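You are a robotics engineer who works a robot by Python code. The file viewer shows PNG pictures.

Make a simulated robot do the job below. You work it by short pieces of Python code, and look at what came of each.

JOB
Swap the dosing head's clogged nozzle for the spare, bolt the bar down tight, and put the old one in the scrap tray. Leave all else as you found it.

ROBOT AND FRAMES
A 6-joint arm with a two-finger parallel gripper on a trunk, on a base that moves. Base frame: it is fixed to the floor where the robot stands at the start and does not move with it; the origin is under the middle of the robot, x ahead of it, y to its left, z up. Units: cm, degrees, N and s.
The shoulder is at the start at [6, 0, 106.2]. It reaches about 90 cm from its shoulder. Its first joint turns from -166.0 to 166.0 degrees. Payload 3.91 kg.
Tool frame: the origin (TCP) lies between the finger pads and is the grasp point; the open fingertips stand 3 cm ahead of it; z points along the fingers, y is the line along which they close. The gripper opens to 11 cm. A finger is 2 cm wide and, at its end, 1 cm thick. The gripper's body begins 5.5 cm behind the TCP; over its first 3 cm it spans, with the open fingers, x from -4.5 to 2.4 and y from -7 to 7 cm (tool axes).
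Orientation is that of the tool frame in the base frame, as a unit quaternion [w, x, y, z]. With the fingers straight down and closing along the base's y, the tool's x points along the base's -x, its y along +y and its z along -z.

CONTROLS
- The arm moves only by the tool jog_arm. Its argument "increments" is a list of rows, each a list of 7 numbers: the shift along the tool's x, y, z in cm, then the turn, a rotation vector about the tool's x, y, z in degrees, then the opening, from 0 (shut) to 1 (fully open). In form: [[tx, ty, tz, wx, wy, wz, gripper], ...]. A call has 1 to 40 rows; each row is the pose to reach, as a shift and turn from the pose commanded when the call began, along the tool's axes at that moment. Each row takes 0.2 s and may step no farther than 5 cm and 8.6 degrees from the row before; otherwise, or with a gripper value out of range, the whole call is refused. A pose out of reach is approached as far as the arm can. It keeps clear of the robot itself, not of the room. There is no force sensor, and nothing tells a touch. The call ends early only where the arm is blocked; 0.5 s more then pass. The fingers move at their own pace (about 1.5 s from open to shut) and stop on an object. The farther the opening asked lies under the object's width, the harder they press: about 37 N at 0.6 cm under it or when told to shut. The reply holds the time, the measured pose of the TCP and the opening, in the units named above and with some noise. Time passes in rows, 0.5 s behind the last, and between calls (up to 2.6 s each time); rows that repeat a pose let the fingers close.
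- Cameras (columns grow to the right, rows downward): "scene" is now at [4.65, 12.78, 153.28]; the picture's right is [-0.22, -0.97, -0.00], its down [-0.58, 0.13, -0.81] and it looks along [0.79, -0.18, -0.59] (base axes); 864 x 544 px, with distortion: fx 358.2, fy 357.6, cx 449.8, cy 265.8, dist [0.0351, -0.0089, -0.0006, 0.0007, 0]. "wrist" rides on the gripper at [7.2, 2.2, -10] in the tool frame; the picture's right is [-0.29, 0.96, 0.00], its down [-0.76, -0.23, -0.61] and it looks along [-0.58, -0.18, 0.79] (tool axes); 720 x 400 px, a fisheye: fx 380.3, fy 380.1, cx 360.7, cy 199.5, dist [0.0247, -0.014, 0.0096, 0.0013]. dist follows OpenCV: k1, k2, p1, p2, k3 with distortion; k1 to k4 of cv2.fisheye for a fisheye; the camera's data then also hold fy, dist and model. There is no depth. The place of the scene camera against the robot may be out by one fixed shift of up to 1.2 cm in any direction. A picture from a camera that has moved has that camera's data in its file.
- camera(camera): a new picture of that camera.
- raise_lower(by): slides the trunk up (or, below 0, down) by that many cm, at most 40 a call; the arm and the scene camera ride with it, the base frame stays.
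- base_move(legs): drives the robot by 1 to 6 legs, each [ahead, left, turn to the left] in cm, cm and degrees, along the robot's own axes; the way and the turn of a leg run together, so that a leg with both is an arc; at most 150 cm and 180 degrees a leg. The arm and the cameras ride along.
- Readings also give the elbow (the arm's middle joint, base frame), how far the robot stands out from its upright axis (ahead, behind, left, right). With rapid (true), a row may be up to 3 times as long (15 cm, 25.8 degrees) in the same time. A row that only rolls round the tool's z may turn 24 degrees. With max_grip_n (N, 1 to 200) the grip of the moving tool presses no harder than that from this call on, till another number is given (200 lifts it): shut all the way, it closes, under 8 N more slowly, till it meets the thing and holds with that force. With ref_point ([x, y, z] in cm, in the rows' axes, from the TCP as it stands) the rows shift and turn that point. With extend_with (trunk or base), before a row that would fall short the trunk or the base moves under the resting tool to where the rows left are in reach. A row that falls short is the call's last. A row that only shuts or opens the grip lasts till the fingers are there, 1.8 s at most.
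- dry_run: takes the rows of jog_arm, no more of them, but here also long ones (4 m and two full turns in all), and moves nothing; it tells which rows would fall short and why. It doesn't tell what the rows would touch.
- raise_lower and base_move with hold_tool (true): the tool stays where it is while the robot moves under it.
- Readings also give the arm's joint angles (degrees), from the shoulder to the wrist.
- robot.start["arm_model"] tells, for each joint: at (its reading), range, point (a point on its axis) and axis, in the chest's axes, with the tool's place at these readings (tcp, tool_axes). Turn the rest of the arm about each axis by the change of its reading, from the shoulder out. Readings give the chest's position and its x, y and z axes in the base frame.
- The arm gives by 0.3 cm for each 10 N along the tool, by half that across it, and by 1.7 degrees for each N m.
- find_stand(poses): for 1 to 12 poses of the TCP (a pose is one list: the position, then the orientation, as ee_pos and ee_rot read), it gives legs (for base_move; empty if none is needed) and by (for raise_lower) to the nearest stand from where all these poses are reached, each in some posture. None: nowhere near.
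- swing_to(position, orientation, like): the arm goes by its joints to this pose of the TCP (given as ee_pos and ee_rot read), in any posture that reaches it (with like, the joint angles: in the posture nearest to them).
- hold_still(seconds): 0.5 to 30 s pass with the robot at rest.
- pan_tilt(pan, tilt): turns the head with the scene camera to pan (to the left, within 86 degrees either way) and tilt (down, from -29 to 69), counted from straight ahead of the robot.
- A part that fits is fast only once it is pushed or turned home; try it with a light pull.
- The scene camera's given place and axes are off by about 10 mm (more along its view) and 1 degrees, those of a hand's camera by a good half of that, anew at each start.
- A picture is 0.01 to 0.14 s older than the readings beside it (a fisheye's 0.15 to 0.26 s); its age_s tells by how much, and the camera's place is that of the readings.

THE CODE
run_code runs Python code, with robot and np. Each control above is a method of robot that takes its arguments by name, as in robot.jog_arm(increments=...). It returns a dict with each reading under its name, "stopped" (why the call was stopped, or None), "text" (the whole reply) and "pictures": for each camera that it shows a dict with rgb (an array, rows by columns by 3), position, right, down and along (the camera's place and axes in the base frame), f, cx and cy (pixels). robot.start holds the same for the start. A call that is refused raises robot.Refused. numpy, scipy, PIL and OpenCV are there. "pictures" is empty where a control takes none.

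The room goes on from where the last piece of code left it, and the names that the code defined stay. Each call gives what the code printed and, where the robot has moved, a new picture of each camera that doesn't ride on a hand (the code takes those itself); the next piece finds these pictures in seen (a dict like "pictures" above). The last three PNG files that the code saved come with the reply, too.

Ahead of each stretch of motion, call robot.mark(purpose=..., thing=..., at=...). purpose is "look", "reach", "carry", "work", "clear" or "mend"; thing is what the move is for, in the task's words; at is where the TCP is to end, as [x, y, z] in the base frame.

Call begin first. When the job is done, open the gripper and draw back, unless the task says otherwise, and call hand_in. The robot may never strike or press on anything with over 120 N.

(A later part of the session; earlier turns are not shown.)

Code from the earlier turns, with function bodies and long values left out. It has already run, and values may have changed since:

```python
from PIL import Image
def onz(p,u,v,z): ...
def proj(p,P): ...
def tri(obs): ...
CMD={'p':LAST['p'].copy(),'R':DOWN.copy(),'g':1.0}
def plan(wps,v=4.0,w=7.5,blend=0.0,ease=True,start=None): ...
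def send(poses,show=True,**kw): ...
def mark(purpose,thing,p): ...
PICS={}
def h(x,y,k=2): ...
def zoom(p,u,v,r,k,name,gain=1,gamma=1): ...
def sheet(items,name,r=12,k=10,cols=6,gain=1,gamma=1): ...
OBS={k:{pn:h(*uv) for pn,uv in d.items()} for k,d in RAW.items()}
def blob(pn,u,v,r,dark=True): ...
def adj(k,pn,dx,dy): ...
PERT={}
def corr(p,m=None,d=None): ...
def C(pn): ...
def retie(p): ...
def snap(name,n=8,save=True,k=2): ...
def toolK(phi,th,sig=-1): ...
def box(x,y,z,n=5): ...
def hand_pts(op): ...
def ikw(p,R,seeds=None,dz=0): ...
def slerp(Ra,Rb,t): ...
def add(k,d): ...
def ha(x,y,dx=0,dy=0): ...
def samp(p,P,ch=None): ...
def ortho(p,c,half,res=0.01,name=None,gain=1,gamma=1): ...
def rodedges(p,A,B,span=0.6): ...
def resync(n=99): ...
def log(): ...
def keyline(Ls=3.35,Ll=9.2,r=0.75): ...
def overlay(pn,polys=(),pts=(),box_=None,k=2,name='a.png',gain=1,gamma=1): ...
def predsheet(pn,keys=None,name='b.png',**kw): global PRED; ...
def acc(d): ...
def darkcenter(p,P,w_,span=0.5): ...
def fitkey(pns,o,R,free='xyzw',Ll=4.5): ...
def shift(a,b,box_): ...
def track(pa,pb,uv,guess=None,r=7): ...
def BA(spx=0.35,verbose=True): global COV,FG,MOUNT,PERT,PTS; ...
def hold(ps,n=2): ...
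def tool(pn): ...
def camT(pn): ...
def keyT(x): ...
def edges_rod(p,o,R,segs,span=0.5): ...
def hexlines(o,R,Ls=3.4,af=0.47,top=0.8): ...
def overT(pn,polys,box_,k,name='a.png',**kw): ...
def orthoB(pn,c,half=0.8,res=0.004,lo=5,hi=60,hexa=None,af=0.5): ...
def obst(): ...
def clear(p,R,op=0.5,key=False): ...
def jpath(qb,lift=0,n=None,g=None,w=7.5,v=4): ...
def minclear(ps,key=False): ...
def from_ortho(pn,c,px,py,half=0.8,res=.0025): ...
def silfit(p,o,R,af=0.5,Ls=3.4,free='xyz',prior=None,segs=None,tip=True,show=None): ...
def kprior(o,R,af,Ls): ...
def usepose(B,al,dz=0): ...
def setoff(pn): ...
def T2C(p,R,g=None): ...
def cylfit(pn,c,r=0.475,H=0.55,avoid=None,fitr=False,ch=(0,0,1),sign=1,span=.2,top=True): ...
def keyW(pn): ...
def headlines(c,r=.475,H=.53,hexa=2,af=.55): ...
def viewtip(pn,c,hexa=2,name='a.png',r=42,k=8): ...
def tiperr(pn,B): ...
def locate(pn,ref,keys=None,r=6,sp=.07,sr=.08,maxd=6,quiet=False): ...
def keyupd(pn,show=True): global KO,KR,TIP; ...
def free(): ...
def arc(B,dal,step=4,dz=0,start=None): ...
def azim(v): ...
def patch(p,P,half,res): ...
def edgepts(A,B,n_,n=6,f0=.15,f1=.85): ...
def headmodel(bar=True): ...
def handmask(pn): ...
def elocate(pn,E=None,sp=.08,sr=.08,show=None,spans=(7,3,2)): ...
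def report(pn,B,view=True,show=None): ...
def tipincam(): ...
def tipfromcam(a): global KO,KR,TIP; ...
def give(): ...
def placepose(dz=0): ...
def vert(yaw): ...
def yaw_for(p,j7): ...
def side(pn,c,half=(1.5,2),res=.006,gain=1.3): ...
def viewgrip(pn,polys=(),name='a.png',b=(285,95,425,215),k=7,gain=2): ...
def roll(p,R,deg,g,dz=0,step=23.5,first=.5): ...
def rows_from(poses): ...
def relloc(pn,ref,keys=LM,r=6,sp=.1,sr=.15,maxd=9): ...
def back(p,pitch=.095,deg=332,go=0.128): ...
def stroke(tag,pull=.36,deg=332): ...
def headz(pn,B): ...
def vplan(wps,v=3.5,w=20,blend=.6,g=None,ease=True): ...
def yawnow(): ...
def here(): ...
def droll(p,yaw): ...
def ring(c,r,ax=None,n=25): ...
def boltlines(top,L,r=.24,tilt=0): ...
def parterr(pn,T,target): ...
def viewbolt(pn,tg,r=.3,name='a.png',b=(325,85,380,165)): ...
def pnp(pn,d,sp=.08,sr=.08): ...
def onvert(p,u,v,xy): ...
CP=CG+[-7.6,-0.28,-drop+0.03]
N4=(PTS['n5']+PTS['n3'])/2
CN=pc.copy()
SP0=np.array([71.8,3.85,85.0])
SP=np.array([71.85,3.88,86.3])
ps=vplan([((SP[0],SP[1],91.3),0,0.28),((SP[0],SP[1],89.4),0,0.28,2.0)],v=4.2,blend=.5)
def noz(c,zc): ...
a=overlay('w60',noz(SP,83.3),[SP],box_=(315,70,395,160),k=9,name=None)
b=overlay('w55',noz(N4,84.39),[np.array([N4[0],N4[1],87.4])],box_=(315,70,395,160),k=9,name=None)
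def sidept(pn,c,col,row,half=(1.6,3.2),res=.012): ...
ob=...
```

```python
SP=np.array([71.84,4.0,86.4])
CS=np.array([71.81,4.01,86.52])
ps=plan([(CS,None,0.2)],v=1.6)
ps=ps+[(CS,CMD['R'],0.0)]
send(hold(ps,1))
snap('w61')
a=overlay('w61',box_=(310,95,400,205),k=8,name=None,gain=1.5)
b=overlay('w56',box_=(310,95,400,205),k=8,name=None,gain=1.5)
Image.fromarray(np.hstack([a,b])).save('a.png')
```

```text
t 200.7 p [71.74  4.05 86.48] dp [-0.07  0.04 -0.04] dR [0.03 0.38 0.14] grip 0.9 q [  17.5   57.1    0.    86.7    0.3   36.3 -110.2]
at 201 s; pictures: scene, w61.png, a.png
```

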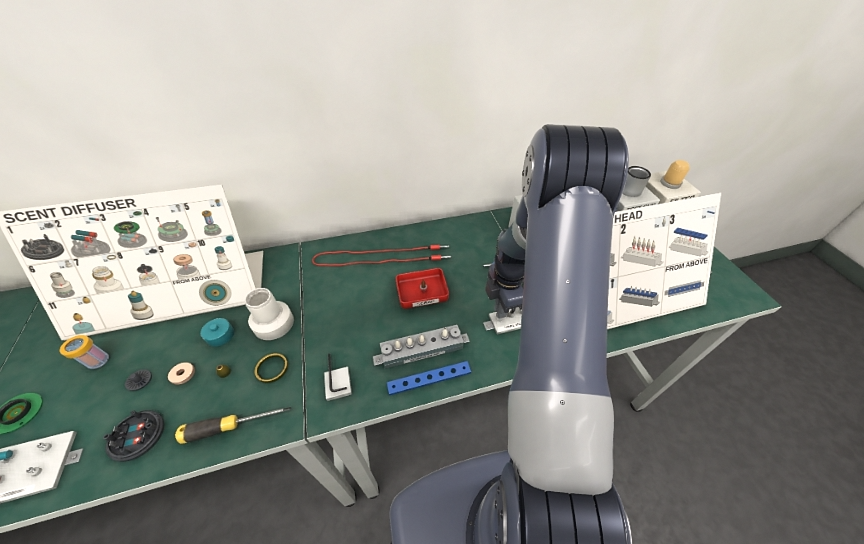

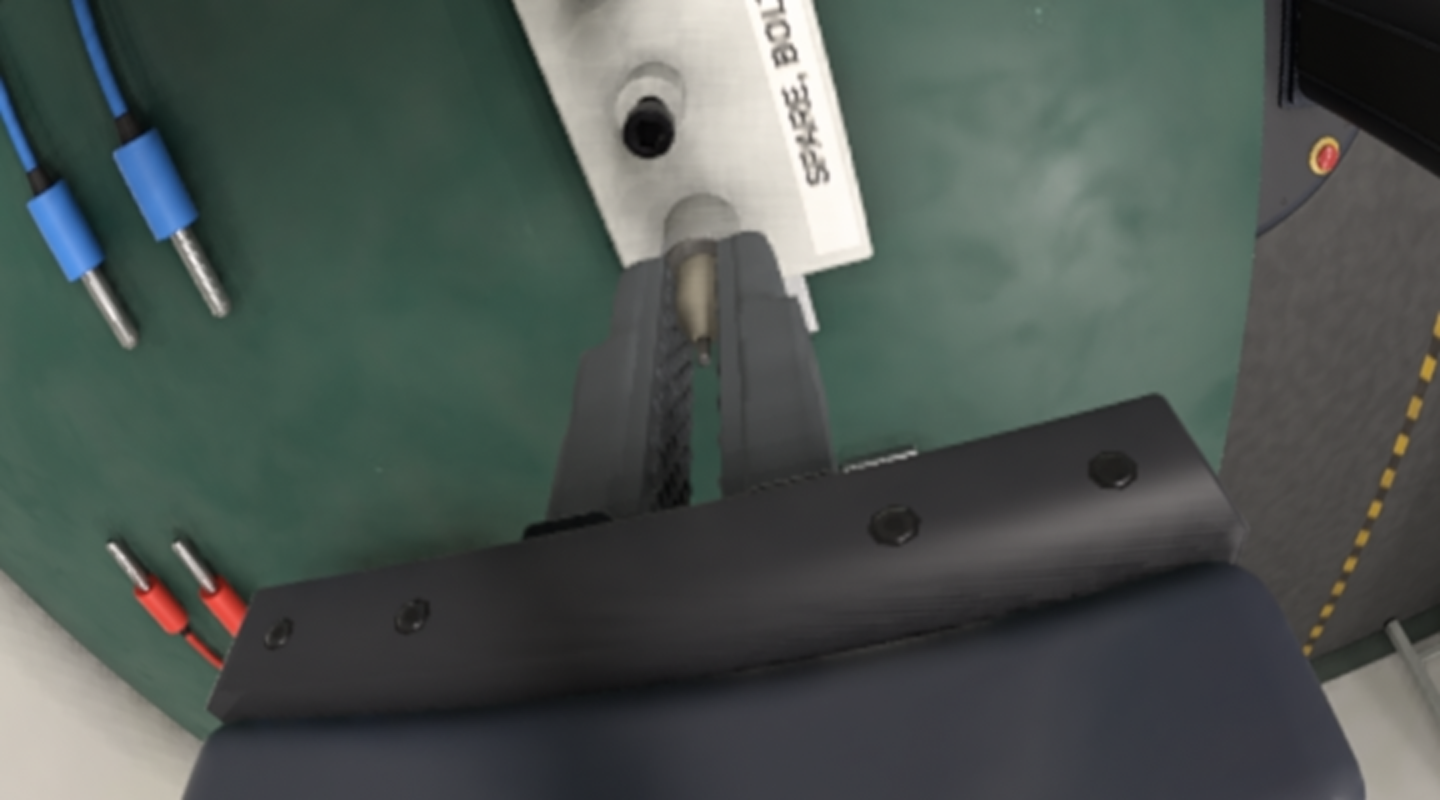

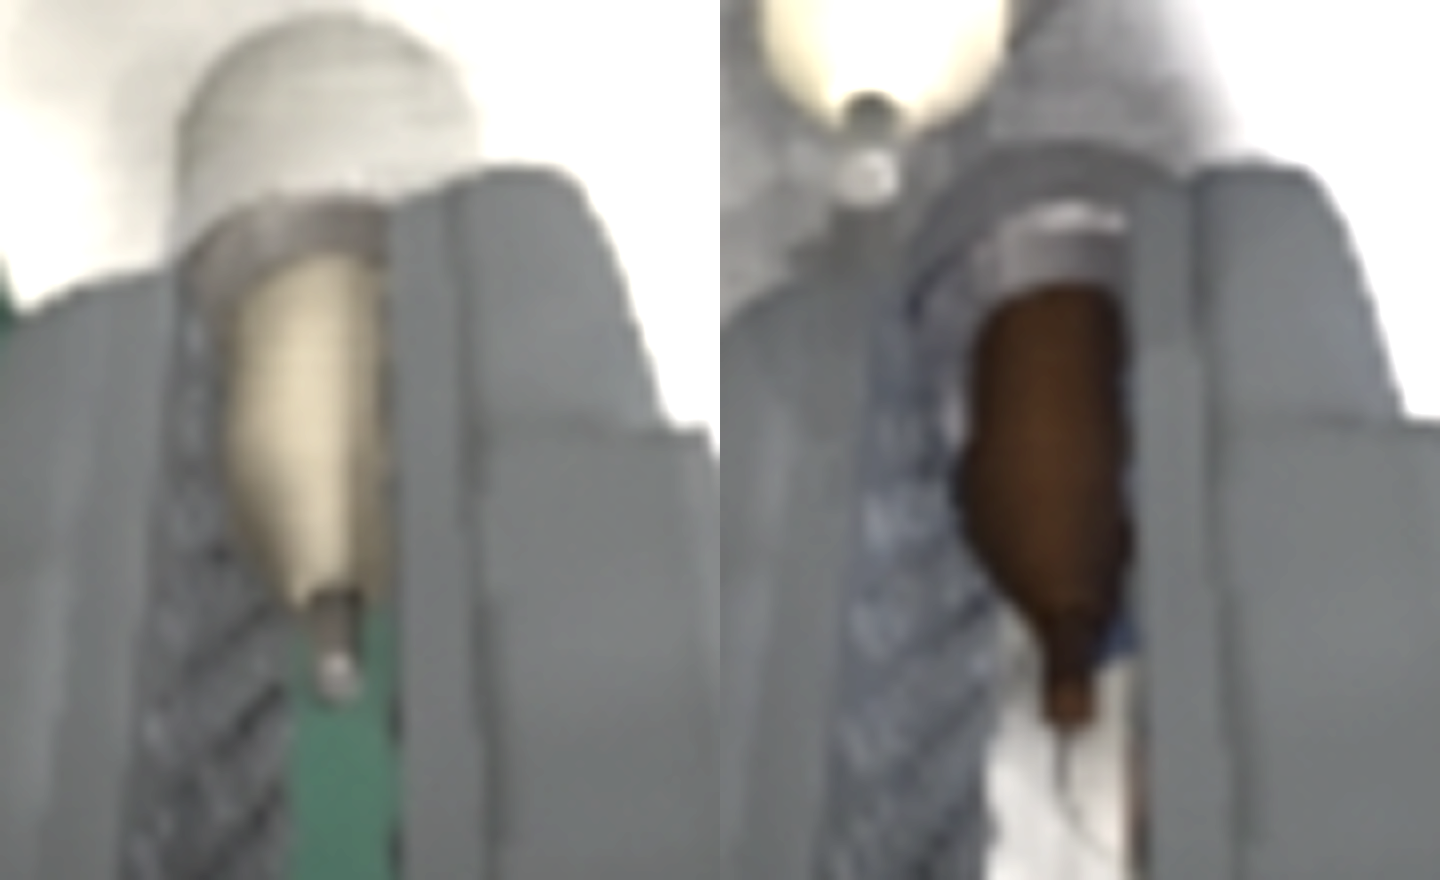

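```python
mark('carry','spare nozzle',(N4[0],N4[1],87.6))
R0=CMD['R']
H=np.array([CN[0],CN[1]+0.08,89.75])
ps=plan([(CS+[0,0,2.2],None,0,1.2),(CS+[0,0,6.5],None,0,3),((H[0]+.3,H[1]-1.5,94.2),None,0,4),((H[0],H[1],92.6),None,0,2.5),(H,None,0,1.8)],blend=.6)
print(np.round([p[0] for p in ps],2))
send(hold(ps,2))
snap('w62')
a=overlay('w62',box_=(310,70,400,205),k=7,name=None,gain=1.5)
b=overlay('w57',box_=(310,70,400,205),k=7,name=None,gain=1.5)
Image.fromarray(np.hstack([a,b])).save('a.png')
```

```text
[[71.81  4.01 86.82]
 [71.81  4.01 87.72]
 [71.81  4.01 89.37]
 [71.77  4.24 92.03]
 [71.27  6.83 93.22]
 [70.52 10.73 93.5 ]
 [69.77 14.64 93.78]
 [69.02 18.52 94.04]
 [68.48 21.3  93.3 ]
 [68.33 22.06 91.53]
 [68.33 22.06 90.19]
 [68.33 22.06 89.75]]
t 203.6 p [68.17 22.13 89.8 ] dp [-0.15  0.07  0.05] dR [-0.08  0.42  0.14] grip 0.9 q [ -5.7  48.    0.   99.3   0.3  32.7 -87. ]
at 204 s; pictures: scene, w62.png, a.png
```

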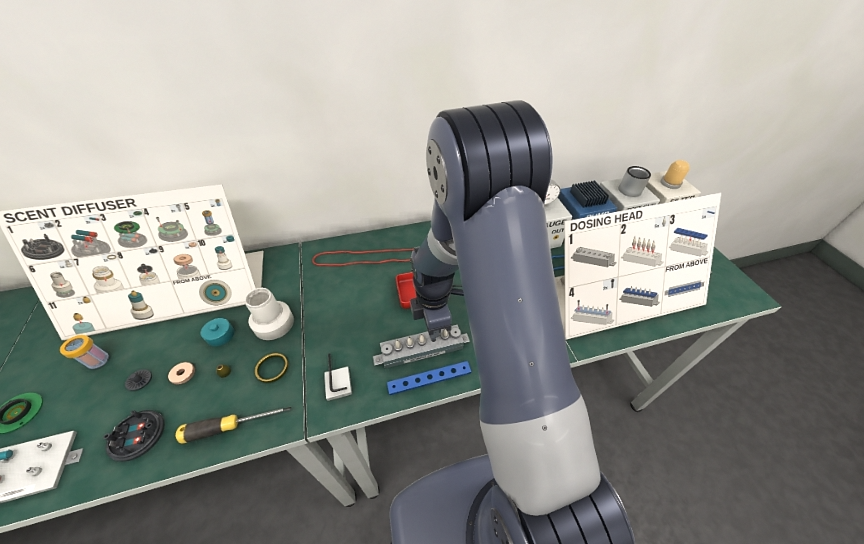

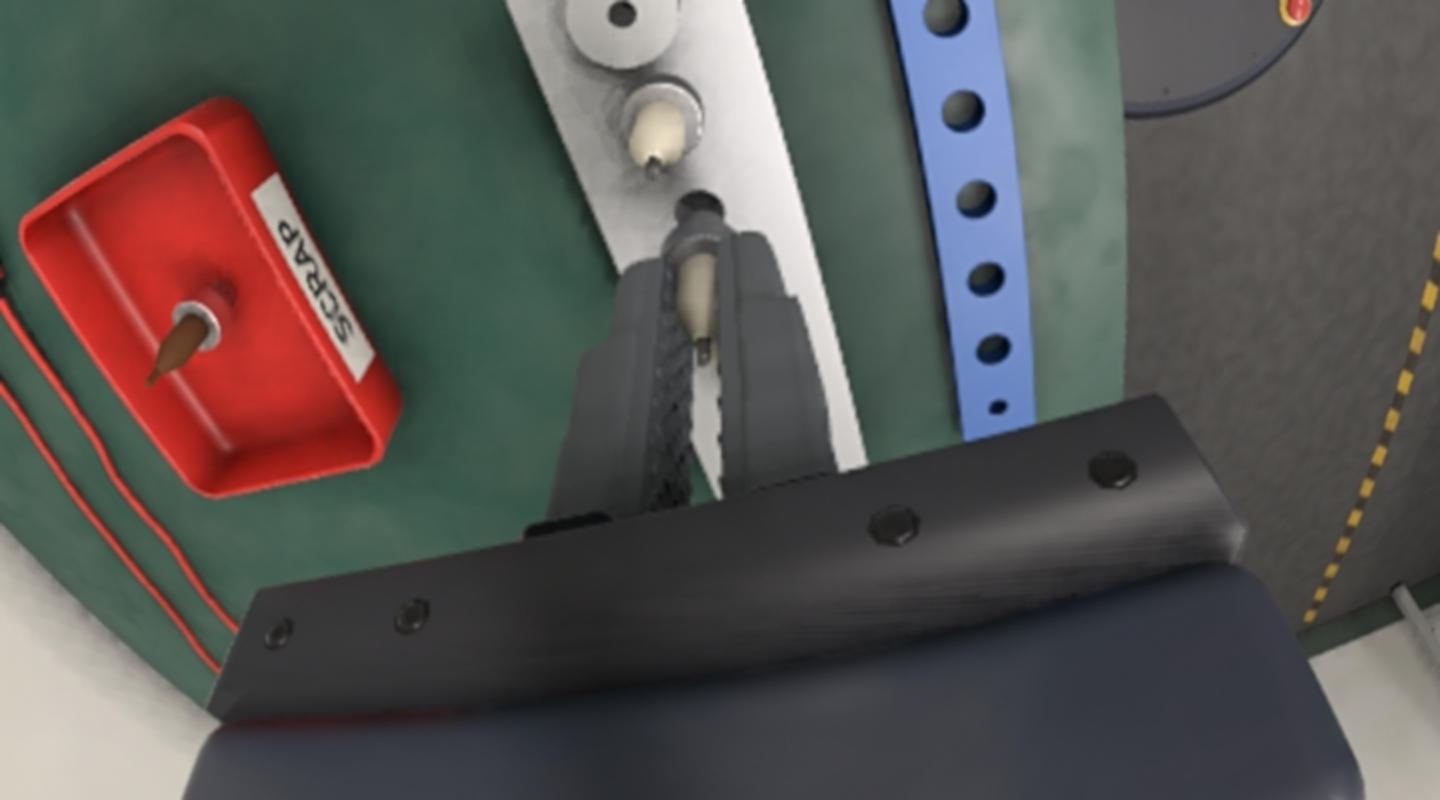

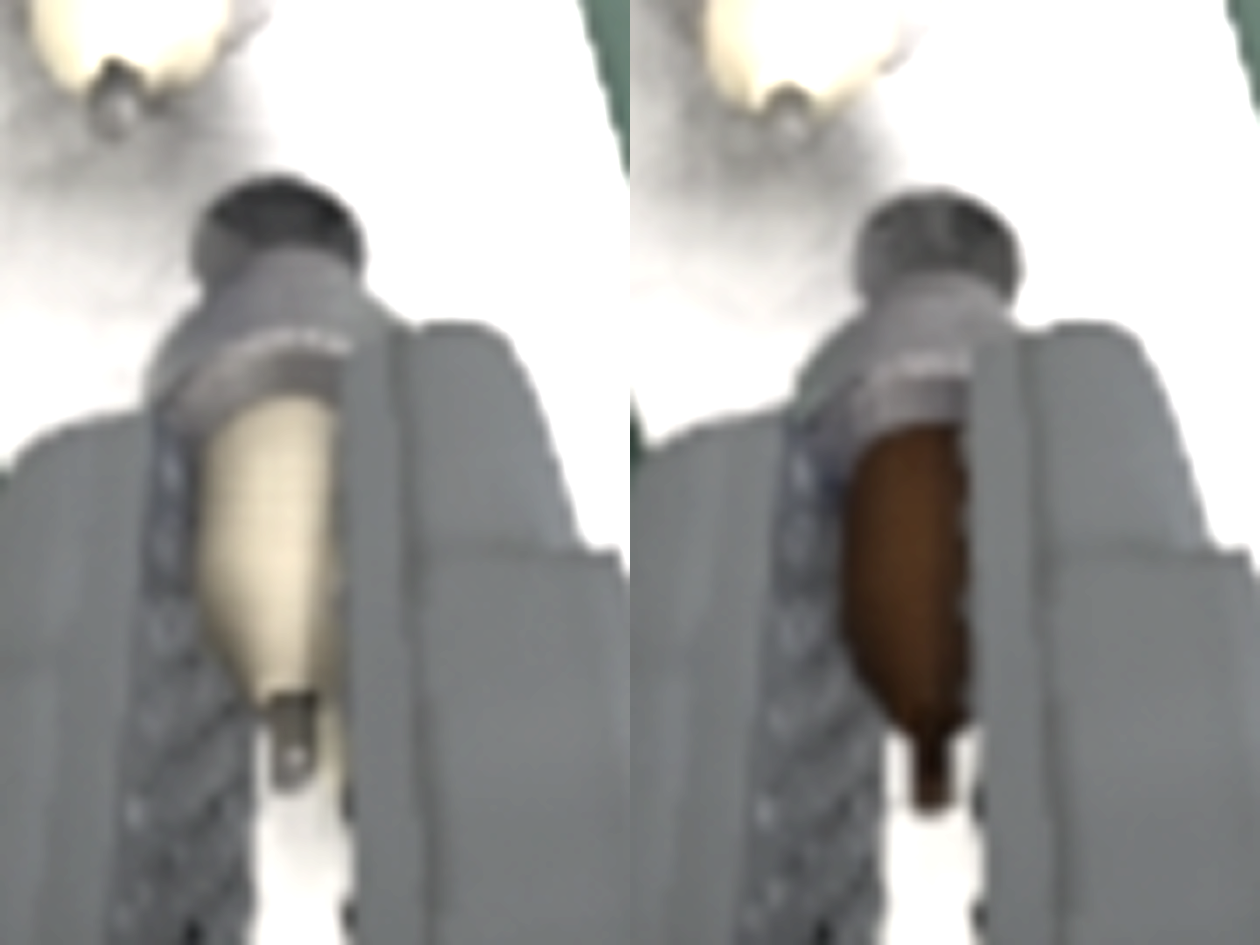

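```python
KN=['bossR','n5','baseBR','baseFR',np.array([N4[0],N4[1]-.5,83.39])]
extra=[onz(C('w57'),*h(x,y),80.77) for x,y in [(945,20),(965,112),(975,198),(987,275),(992,346),(998,406)]]
print(relloc('w62','w57',KN[:4]+extra),tool('w62')[0].round(3),PERT['w62'].round(3))
def inhand(pn,T):
    tp,tR=tool(pn);return tp+tR@np.array(T)
for pn in['w57','w62']:
    print(pn,'hole fit');cylfit(pn,np.array([N4[0],N4[1],83.39]),r=.58,H=0.0,fitr=True,avoid=(np.array([inhand(pn,[0,0,z]) for z in (3.2,4,4.5,5)]),14),ch=(1,1,1),top=False)
ims=[]
for pn,T in[('w62',[.12,0,0]),('w57',[-.08,-.07,0])]:
    pol=[ring(np.array([N4[0],N4[1],83.39]),.58)]
    dz=3.2 if pn=='w57' else 3.1
    pol+=[ring(inhand(pn,[T[0],T[1],dz]),.9),ring(inhand(pn,[T[0],T[1],dz+1.0]),.9),ring(inhand(pn,[T[0],T[1],dz+2.35]),.52)]
    ims.append(overlay(pn,pol,[inhand(pn,[T[0],T[1],dz-3])],box_=(320,85,385,195),k=10,name=None,gain=1.5))
Image.fromarray(np.hstack(ims)).save('a.png')
```

```text
(6, 0.05444675641415131) [68.223 22.379 89.984] [ 0.049  0.246  0.184 -0.106 -0.053  0.137]
w57 hole fit
w57 cyl [68.321 22.283 83.39 ] r 0.614 n 23 rms 0.018
w62 hole fit
w62 cyl [68.344 22.285 83.39 ] r 0.625 n 23 rms 0.007
at 204 s; pictures: a.png
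```

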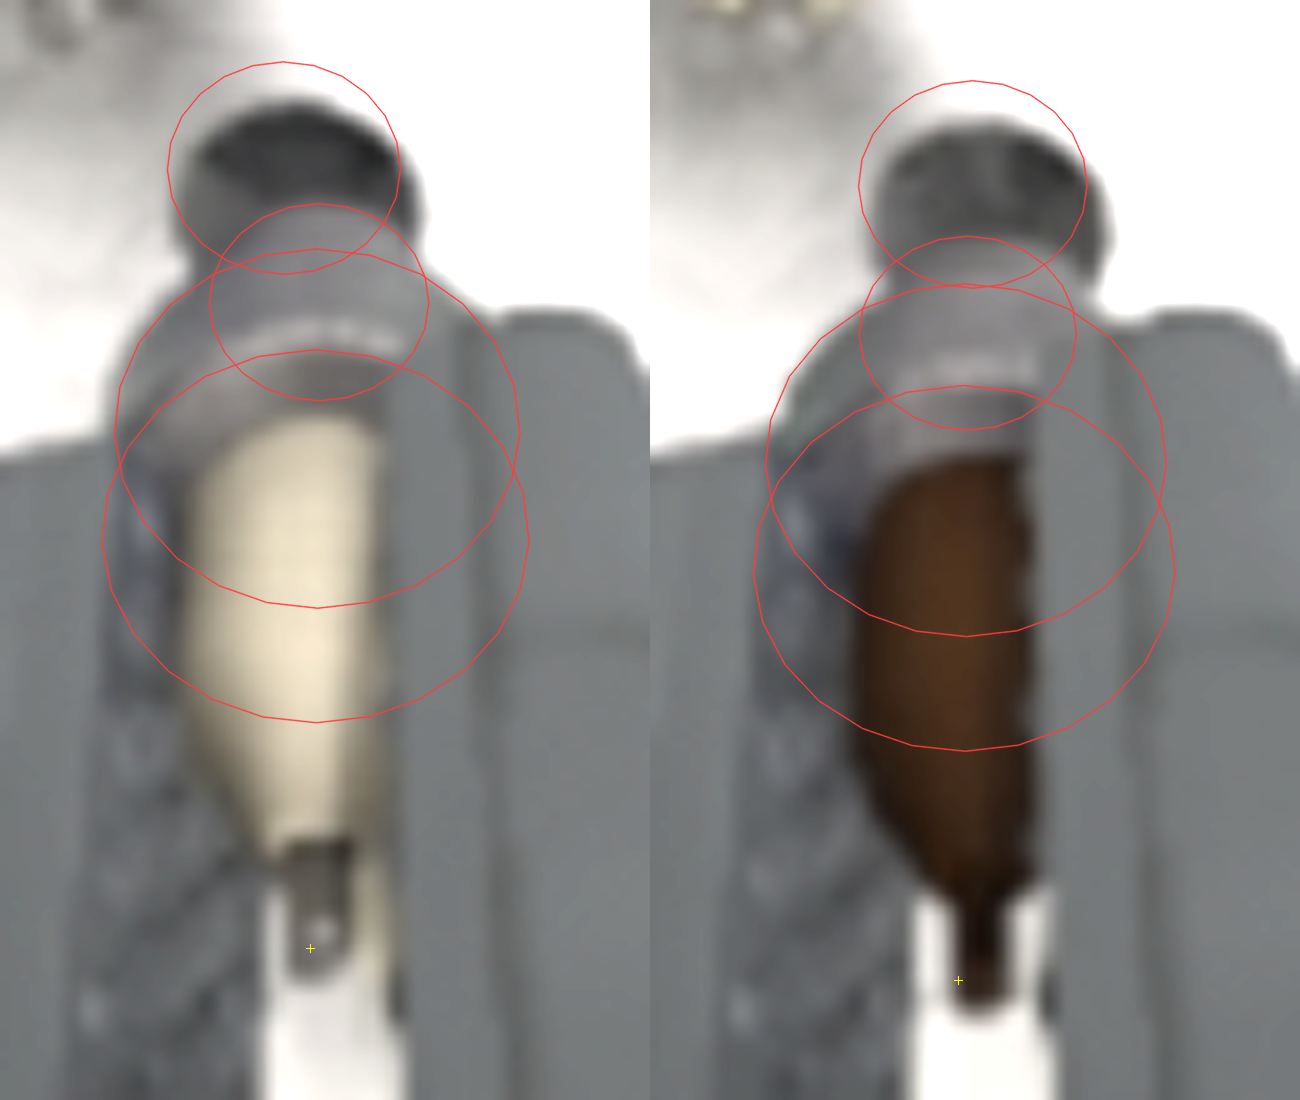

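```python
print(PERT.get('w57'),PERT.get('w56'))
ims=[]
for pn in['w62','w57','w55']:
    pol=[ring(np.array([N4[0],N4[1],83.39]),.58),ring(PTS['bossR'],.25),ring(PTS['bossR'],1.25),ring(np.r_[PTS['n5'][:2],84.39],.9),ring(np.r_[PTS['n5'][:2],83.39],.9),np.array([PTS['baseBR'],PTS['baseBL']]),np.array([PTS['baseFR'],PTS['baseFL']])]
    ims.append(overlay(pn,pol,[PTS['n5']],box_=(265,0,395,125),k=5,name=None,gain=1.0))
Image.fromarray(np.hstack(ims)).save('a.png')
```

```text
None None
at 204 s; pictures: a.png
```

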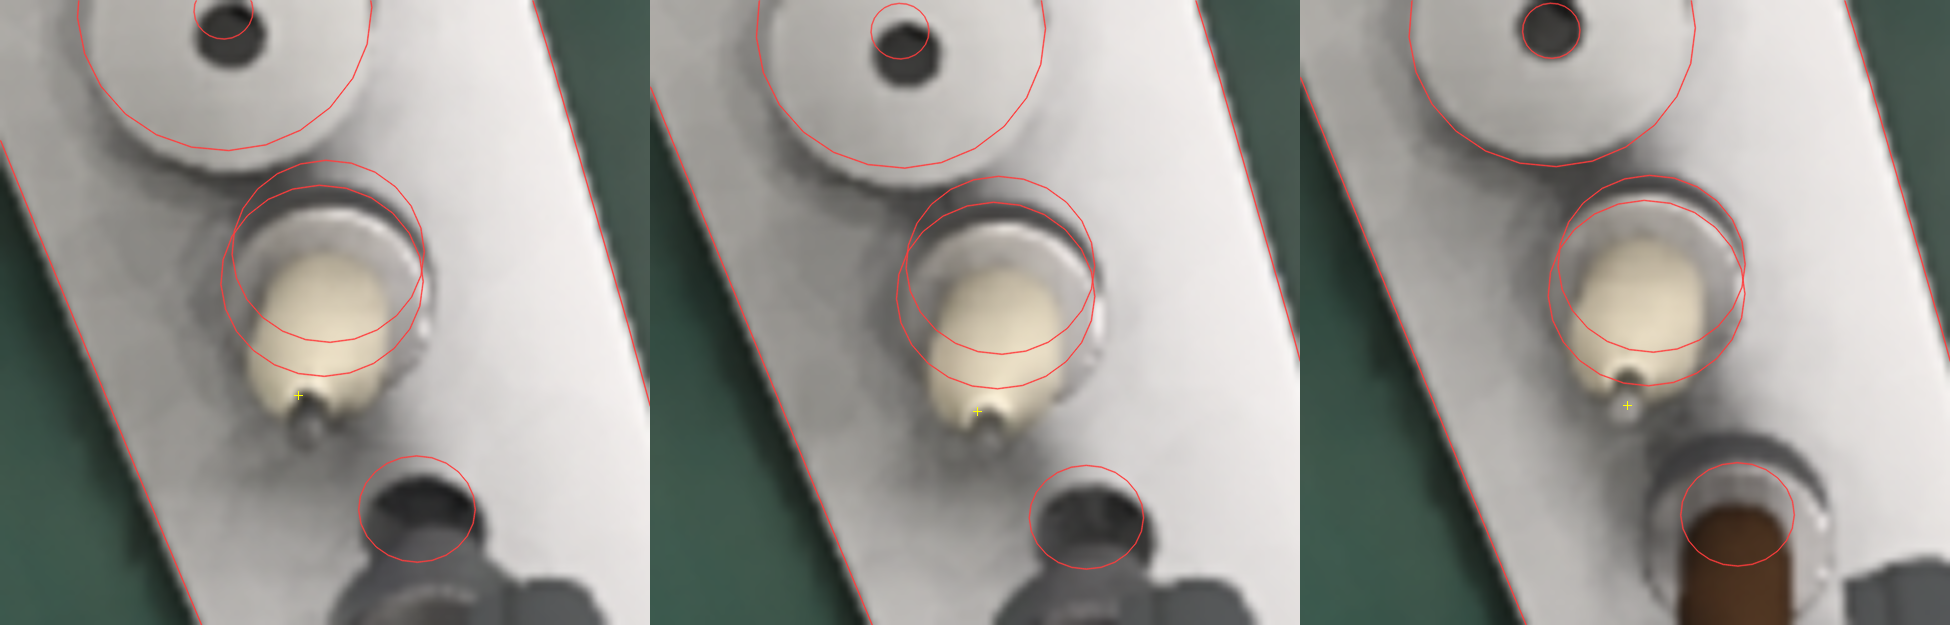

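```python
extra=[onz(C('w55'),x,y,80.77) for x,y in [(472,6),(480,52),(487,96),(492,134),(496,170),(498,198)]]
KN=['bossR','n5']+extra+[onz(C('w55'),x,y,82.0) for x,y in [(147,84),(191,178),(18,108),(108,240)]]
for pn in['w56','w57','w62']:
    print(pn,relloc(pn,'w55',KN,maxd=10),tool(pn)[0].round(3),PERT[pn].round(3))
for pn in['w57','w62']:
    cylfit(pn,np.array([N4[0],N4[1],83.39]),r=.6,H=0.0,fitr=True,avoid=(np.array([inhand(pn,[0,0,z]) for z in (3.2,4,4.5,5)]),14),ch=(1,1,1),top=False)
tp,tR=tool('w56');print('old in hand',(tR.T@(np.array([N4[0],N4[1],84.39])-tp)).round(3))
for pn,T in[('w62',[.12,0.0,5.45]),('w57',[-.08,-.05,5.55])]: print(pn,inhand(pn,T).round(3))
```

```text
w56 (8, 0.26666855923682675) [68.413 21.962 87.666] [ 0.015  0.029  0.076 -0.29  -0.102 -0.083]
w57 (10, 0.045727014557243706) [68.366 21.83  90.202] [ 0.018 -0.242 -0.098  0.002 -0.006 -0.177]
w62 (10, 0.17072569126344206) [68.255 22.147 89.899] [ 0.081  0.014  0.099 -0.16  -0.016  0.02 ]
w57 cyl [68.323 22.015 83.39 ] r 0.622 n 23 rms 0.018
w62 cyl [68.361 22.01  83.39 ] r 0.622 n 23 rms 0.007
old in hand [-0.054  0.076  3.276]
w62 [68.241 22.019 84.449]
w57 [68.4   21.94  84.652]
at 204 s; pictures: none, as the robot has not moved
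```

```python
p1=CMD['p']+[0.11,-0.01,-0.6]
ps=plan([(p1,None,0,.6),(p1+[0,0,-0.9],None,0,.5)],blend=.3)
send(hold(ps,2));snap('w63',save=False)
print(relloc('w63','w62',KN,maxd=10),tool('w63')[0].round(3),inhand('w63',[.12,0,5.45]).round(3))
ims=[overlay(pn,box_=(310,70,400,205),k=7,name=None,gain=1.5) for pn in('w63','w62')]
Image.fromarray(np.hstack(ims)).save('a.png')
```

```text
t 205.1 p [68.35 22.02 88.21] dp [-0.09 -0.04 -0.04] dR [0.17 0.45 0.14] grip 0.9 q [ -5.5  50.6   0.   98.5   0.7  31.  -87.6]
(9, 0.13721433140072747) [68.402 22.11  88.213] [68.388 21.99  82.763]
at 205 s; pictures: scene, a.png
```

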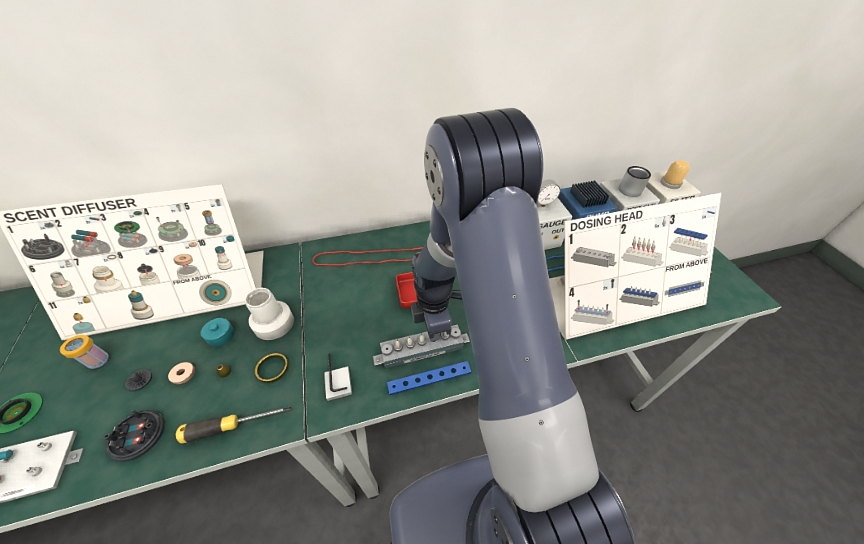

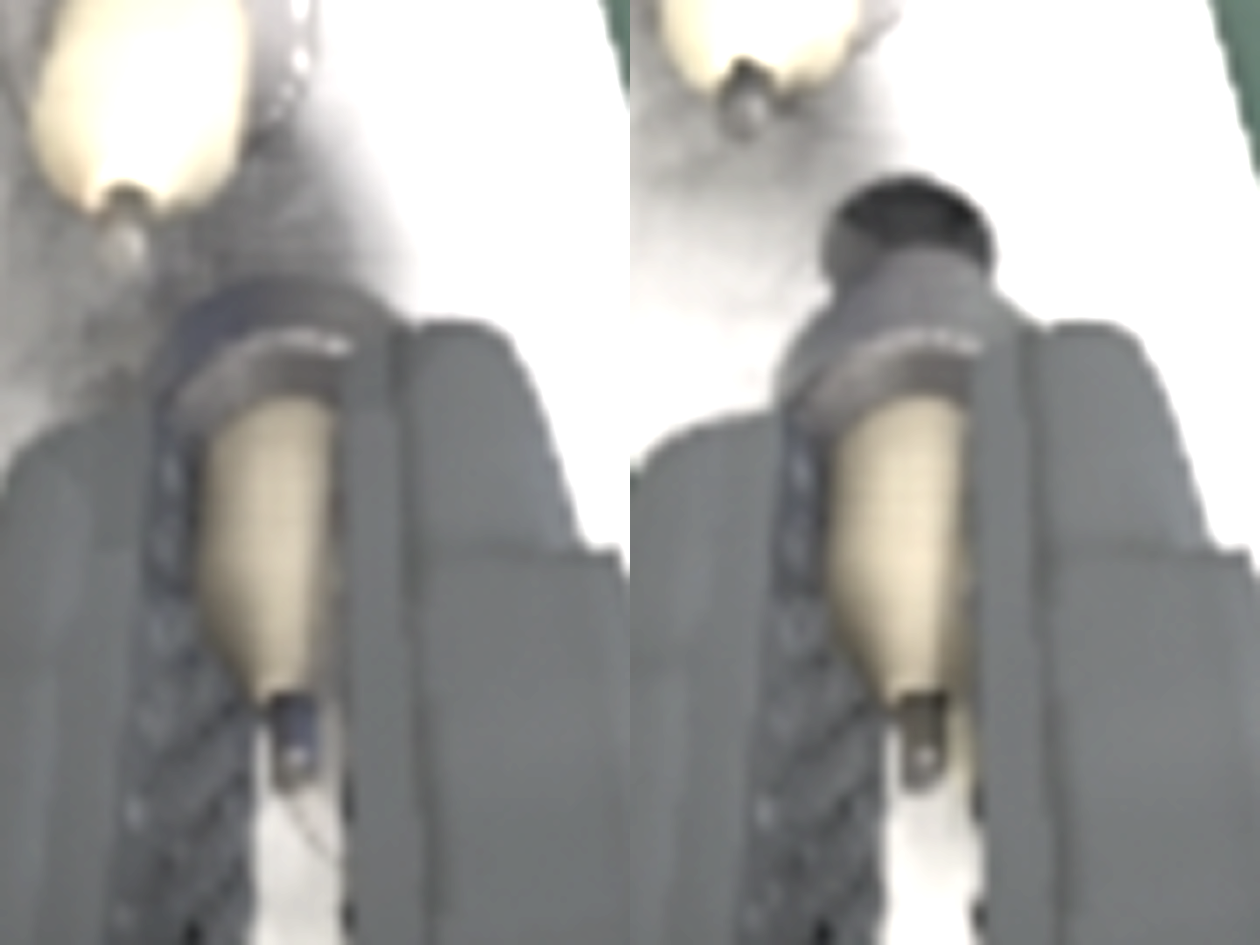

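```python
ps=plan([(CMD['p']+[-0.02,0,-0.98],None,0,.4)])
send(hold(ps,2));snap('w64',save=False)
print(relloc('w64','w63',KN,maxd=10),tool('w64')[0].round(3),CMD['p'].round(3))
ims=[overlay(pn,box_=(310,70,400,205),k=7,name=None,gain=1.5) for pn in('w64','w56')]
Image.fromarray(np.hstack(ims)).save('a.png')
```

```text
t 206.6 p [68.41 22.08 87.5 ] dp [-0.01  0.03  0.23] dR [0.13 0.34 0.14] grip 0.9 q [ -5.5  51.6   0.   98.3   0.6  30.2 -87.4]
(10, 0.10032482002660714) [68.405 22.127 87.575] [68.416 22.052 87.27 ]
at 207 s; pictures: scene, a.png
```

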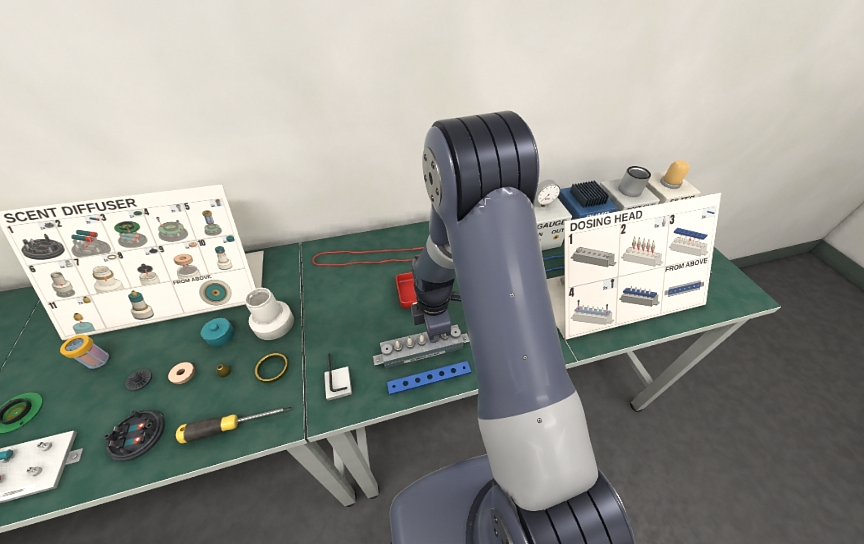

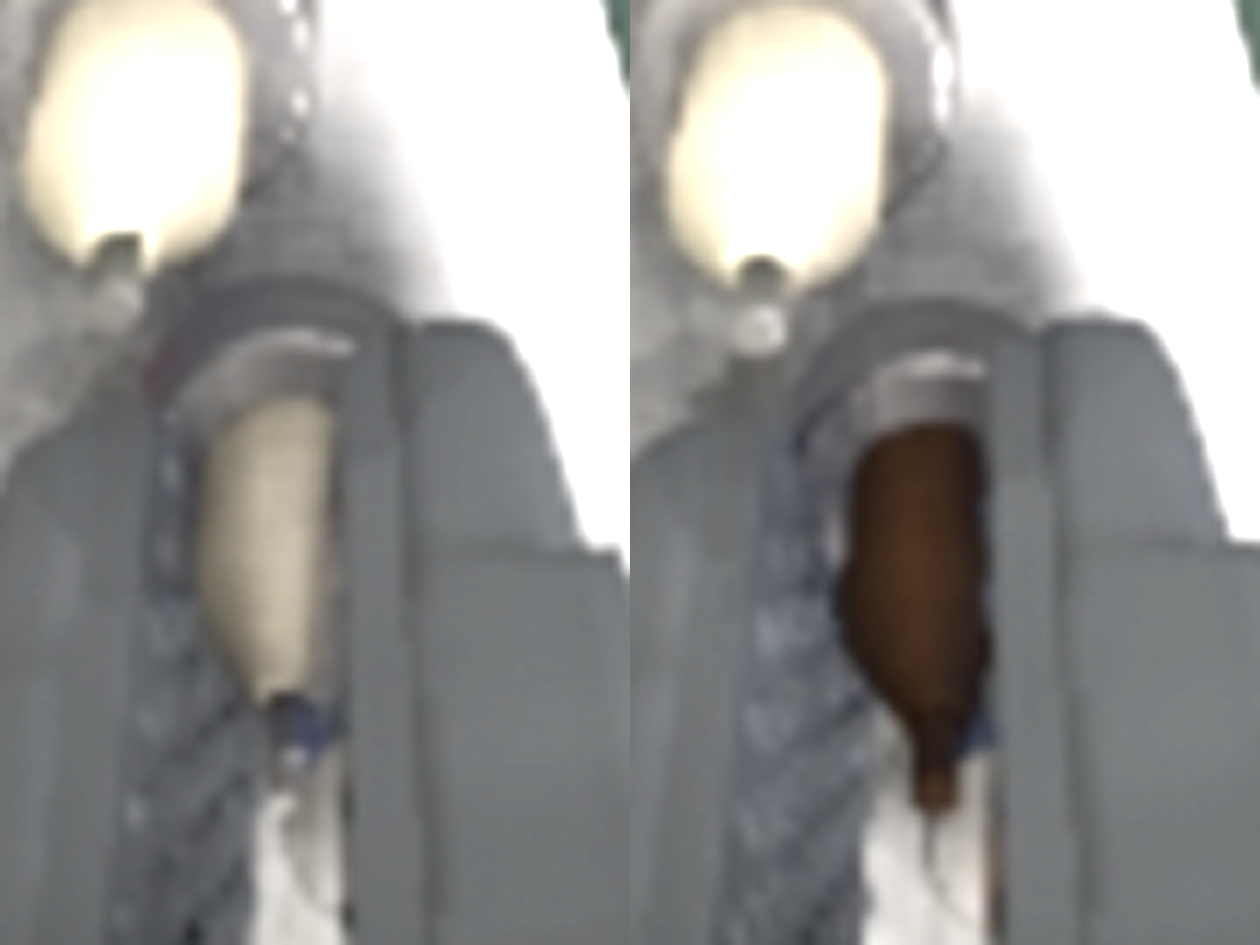

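```python
mark('clear','spare nozzle',(N4[0],N4[1],91))
p0=CMD['p'].copy();R0=CMD['R']
ps=[(p0+[0,0,.2],R0,0.13),(p0+[0,0,.3],R0,0.2),(p0+[0,0,.8],R0,0.26)]
ps+=plan([((p0[0],p0[1],91.6),None,0.33,2.5),((CP[0]+.8,CP[1],91.6),None,0.35,3.5),((CP[0],CP[1],88.5),None,0.35,3),(CP+[0,0,1.8],None,0.35,2.2)],blend=.6,start=ps[-1])
print(np.round([p[0] for p in ps],2));print(minclear(ps[5:]))
print(PICS['w54']['cR']@R0.T)
send(ps[:6],show=False)
mark('reach','bar',CP)
send(hold(ps[6:],2));snap('w65')
```

```text
[[68.42 22.05 87.47]
 [68.42 22.05 87.57]
 [68.42 22.05 88.07]
 [68.42 22.05 88.6 ]
 [68.41 22.06 90.16]
 [67.17 22.5  91.5 ]
 [64.29 23.55 91.6 ]
 [61.76 24.41 91.04]
 [60.8  24.58 88.88]
 [60.63 24.58 86.73]
 [60.63 24.58 85.34]
 [60.63 24.58 84.88]]
{'fing': ('bar', 1.2), 'body': ('noz', 3.2), 'back': ('noz', 6.1), 'cam': ('noz', 9.8)}
[[ 1. -0.  0.]
 [ 0.  1.  0.]
 [-0. -0.  1.]]
t 210.0 p [60.61 24.49 84.85] dp [-0.02 -0.09 -0.03] dR [-0.34  0.39  0.25] grip 3.9 q [-11.2  51.9   0.  111.4  -0.1  16.8 -81.2]
at 210 s; pictures: scene, w65.png
```

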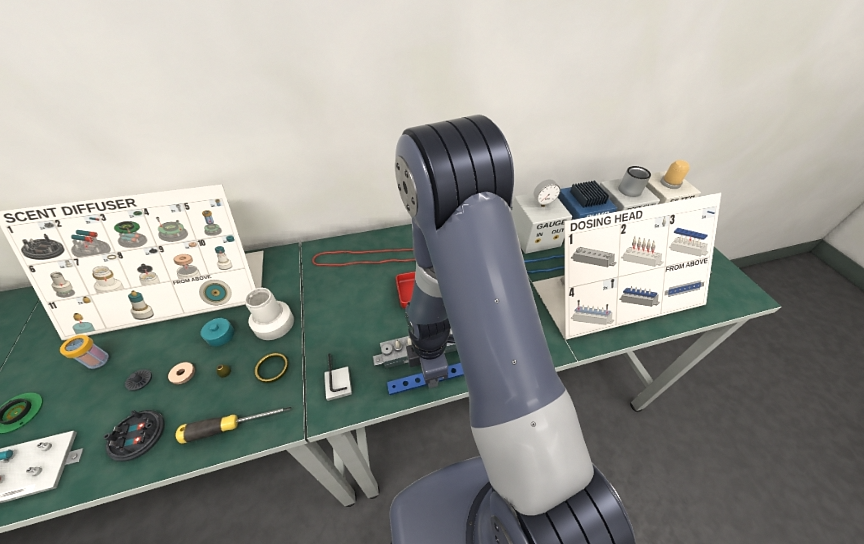

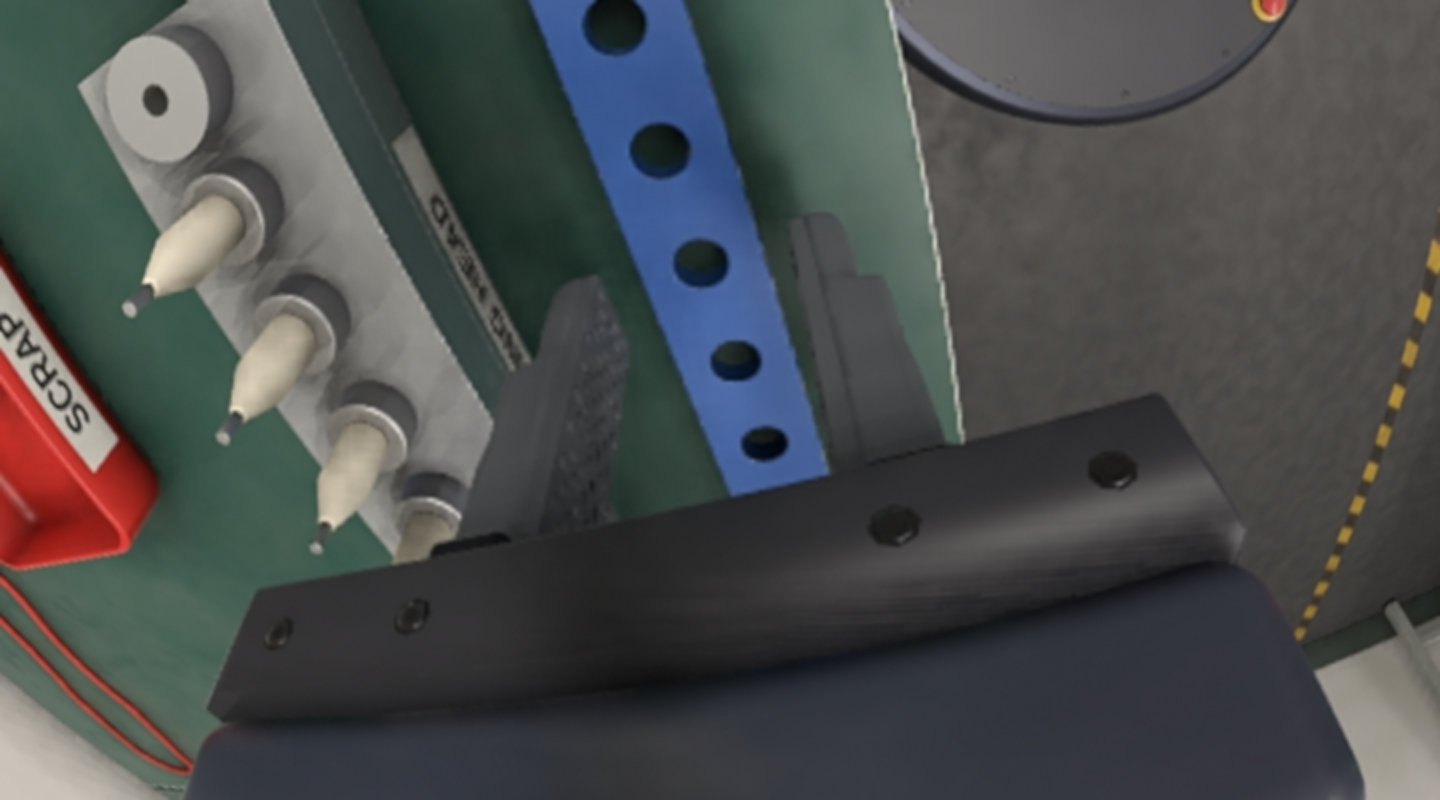

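```python
print(relloc('w65','w54',['bossR','n5','n3','baseBR']+[onz(C('w54'),*proj(C('w54'),np.array([60.63-0.0384*d,24.54+d,80.77]))[0],80.77) for d in(-2.8,0,2.8)],maxd=10),tool('w65')[0].round(3))
p=C('w65')
for nm,(x,y),xy in [('n5',(130,309),PTS['n5']),('n4',(223,437),N4),('n3',(317,548),PTS['n3'])]:
    print(nm,onvert(p,*h(x,y),xy).round(2),onz(p,*h(x,y),87.4).round(2))
print([onz(p,*h(x,y),80.77).round(2) for x,y in[(615,24),(660,150),(701,263),(736,360),(765,443)]])
Image.fromarray(np.vstack([np.hstack([PICS['w51']['rgb'],PICS['w52']['rgb']]),np.hstack([PICS['w53']['rgb'],PICS['w54']['rgb']])]).astype(np.uint8)).save('a.png')
for pn in['w51','w52','w53','w54']: print(pn,tool(pn)[0].round(2),PICS[pn]['cp'].round(2),PERT.get(pn))
```

```text
(6, 0.1825966923986435) [60.411 24.551 84.946]
n5 [68.41 19.3  87.37] [68.38 19.29 87.4 ]
n4 [68.31 22.06 87.35] [68.26 22.03 87.4 ]
n3 [68.13 24.94 87.36] [68.09 24.9  87.4 ]
[array([60.71, 18.99, 80.77]), array([60.62, 21.8 , 80.77]), array([60.5 , 24.6 , 80.77]), array([60.38, 27.38, 80.77]), array([60.27, 30.18, 80.77])]
w51 [68.24 24.81 87.28] [68.23 24.86 87.38] None
w52 [68.28 24.77 89.08] [68.23 24.86 89.18] None
w53 [60.66 24.52 83.03] [60.63 24.58 83.08] None
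w54 [60.41 24.54 83.05] [60.63 24.58 83.08] None
at 210 s; pictures: a.png
```

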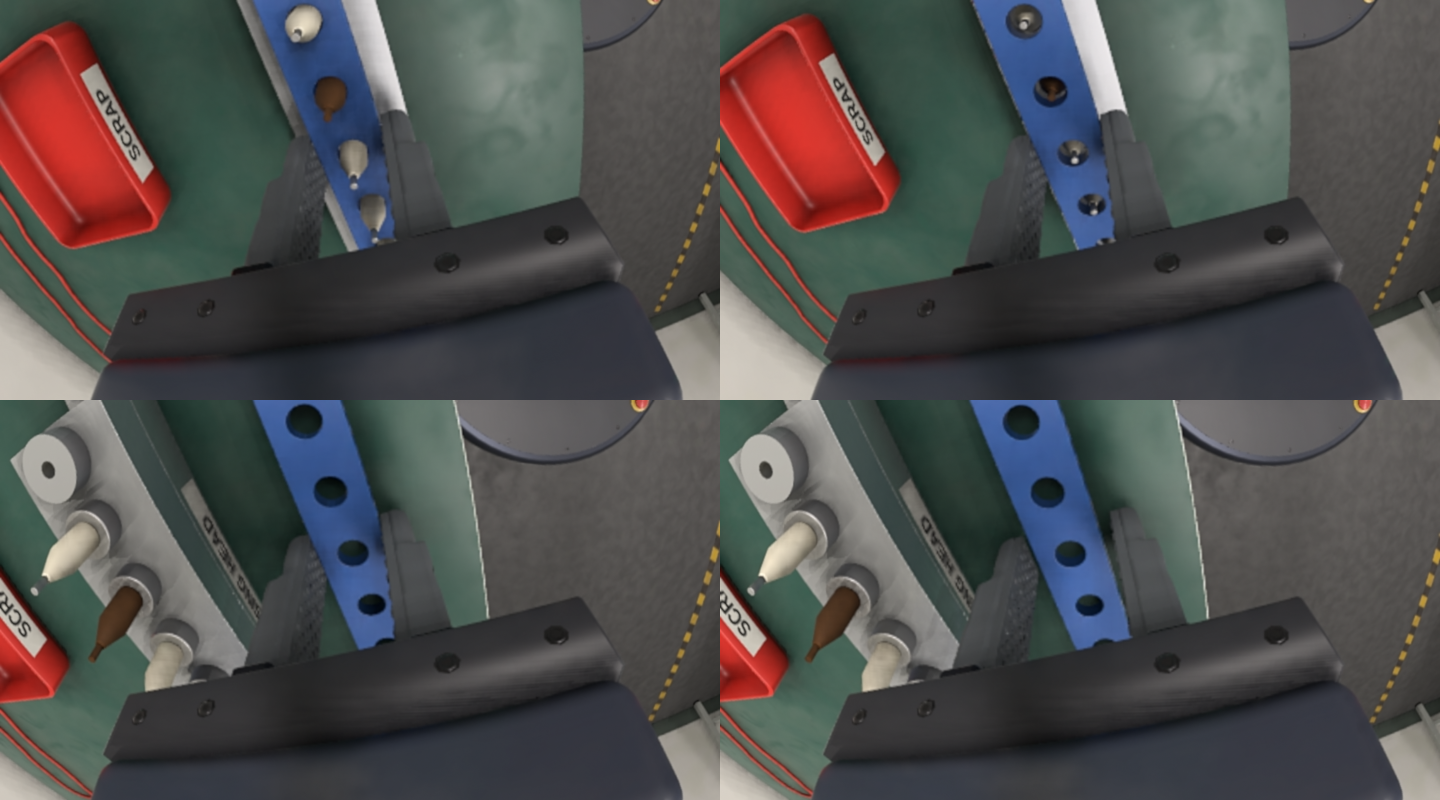

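```python
CB=CP+[0.03,0.03,0.08]
ps=plan([(CB,None,0.32)],v=1.2)
ps+=[(CB,CMD['R'],0.0)]
send(hold(ps,1));snap('w66',save=False)
ims=[overlay(pn,box_=(250,0,450,250),k=3,name=None,gain=1.3) for pn in('w66','w53')]
Image.fromarray(np.hstack(ims)).save('a.png')
```

```text
t 211.7 p [60.54 24.58 83.3 ] dp [-0.12 -0.03  0.14] dR [0.24 0.3  0.36] grip 2.78 q [-11.   54.9   0.  110.7   1.6  14.4 -83. ]
at 212 s; pictures: scene, a.png
```

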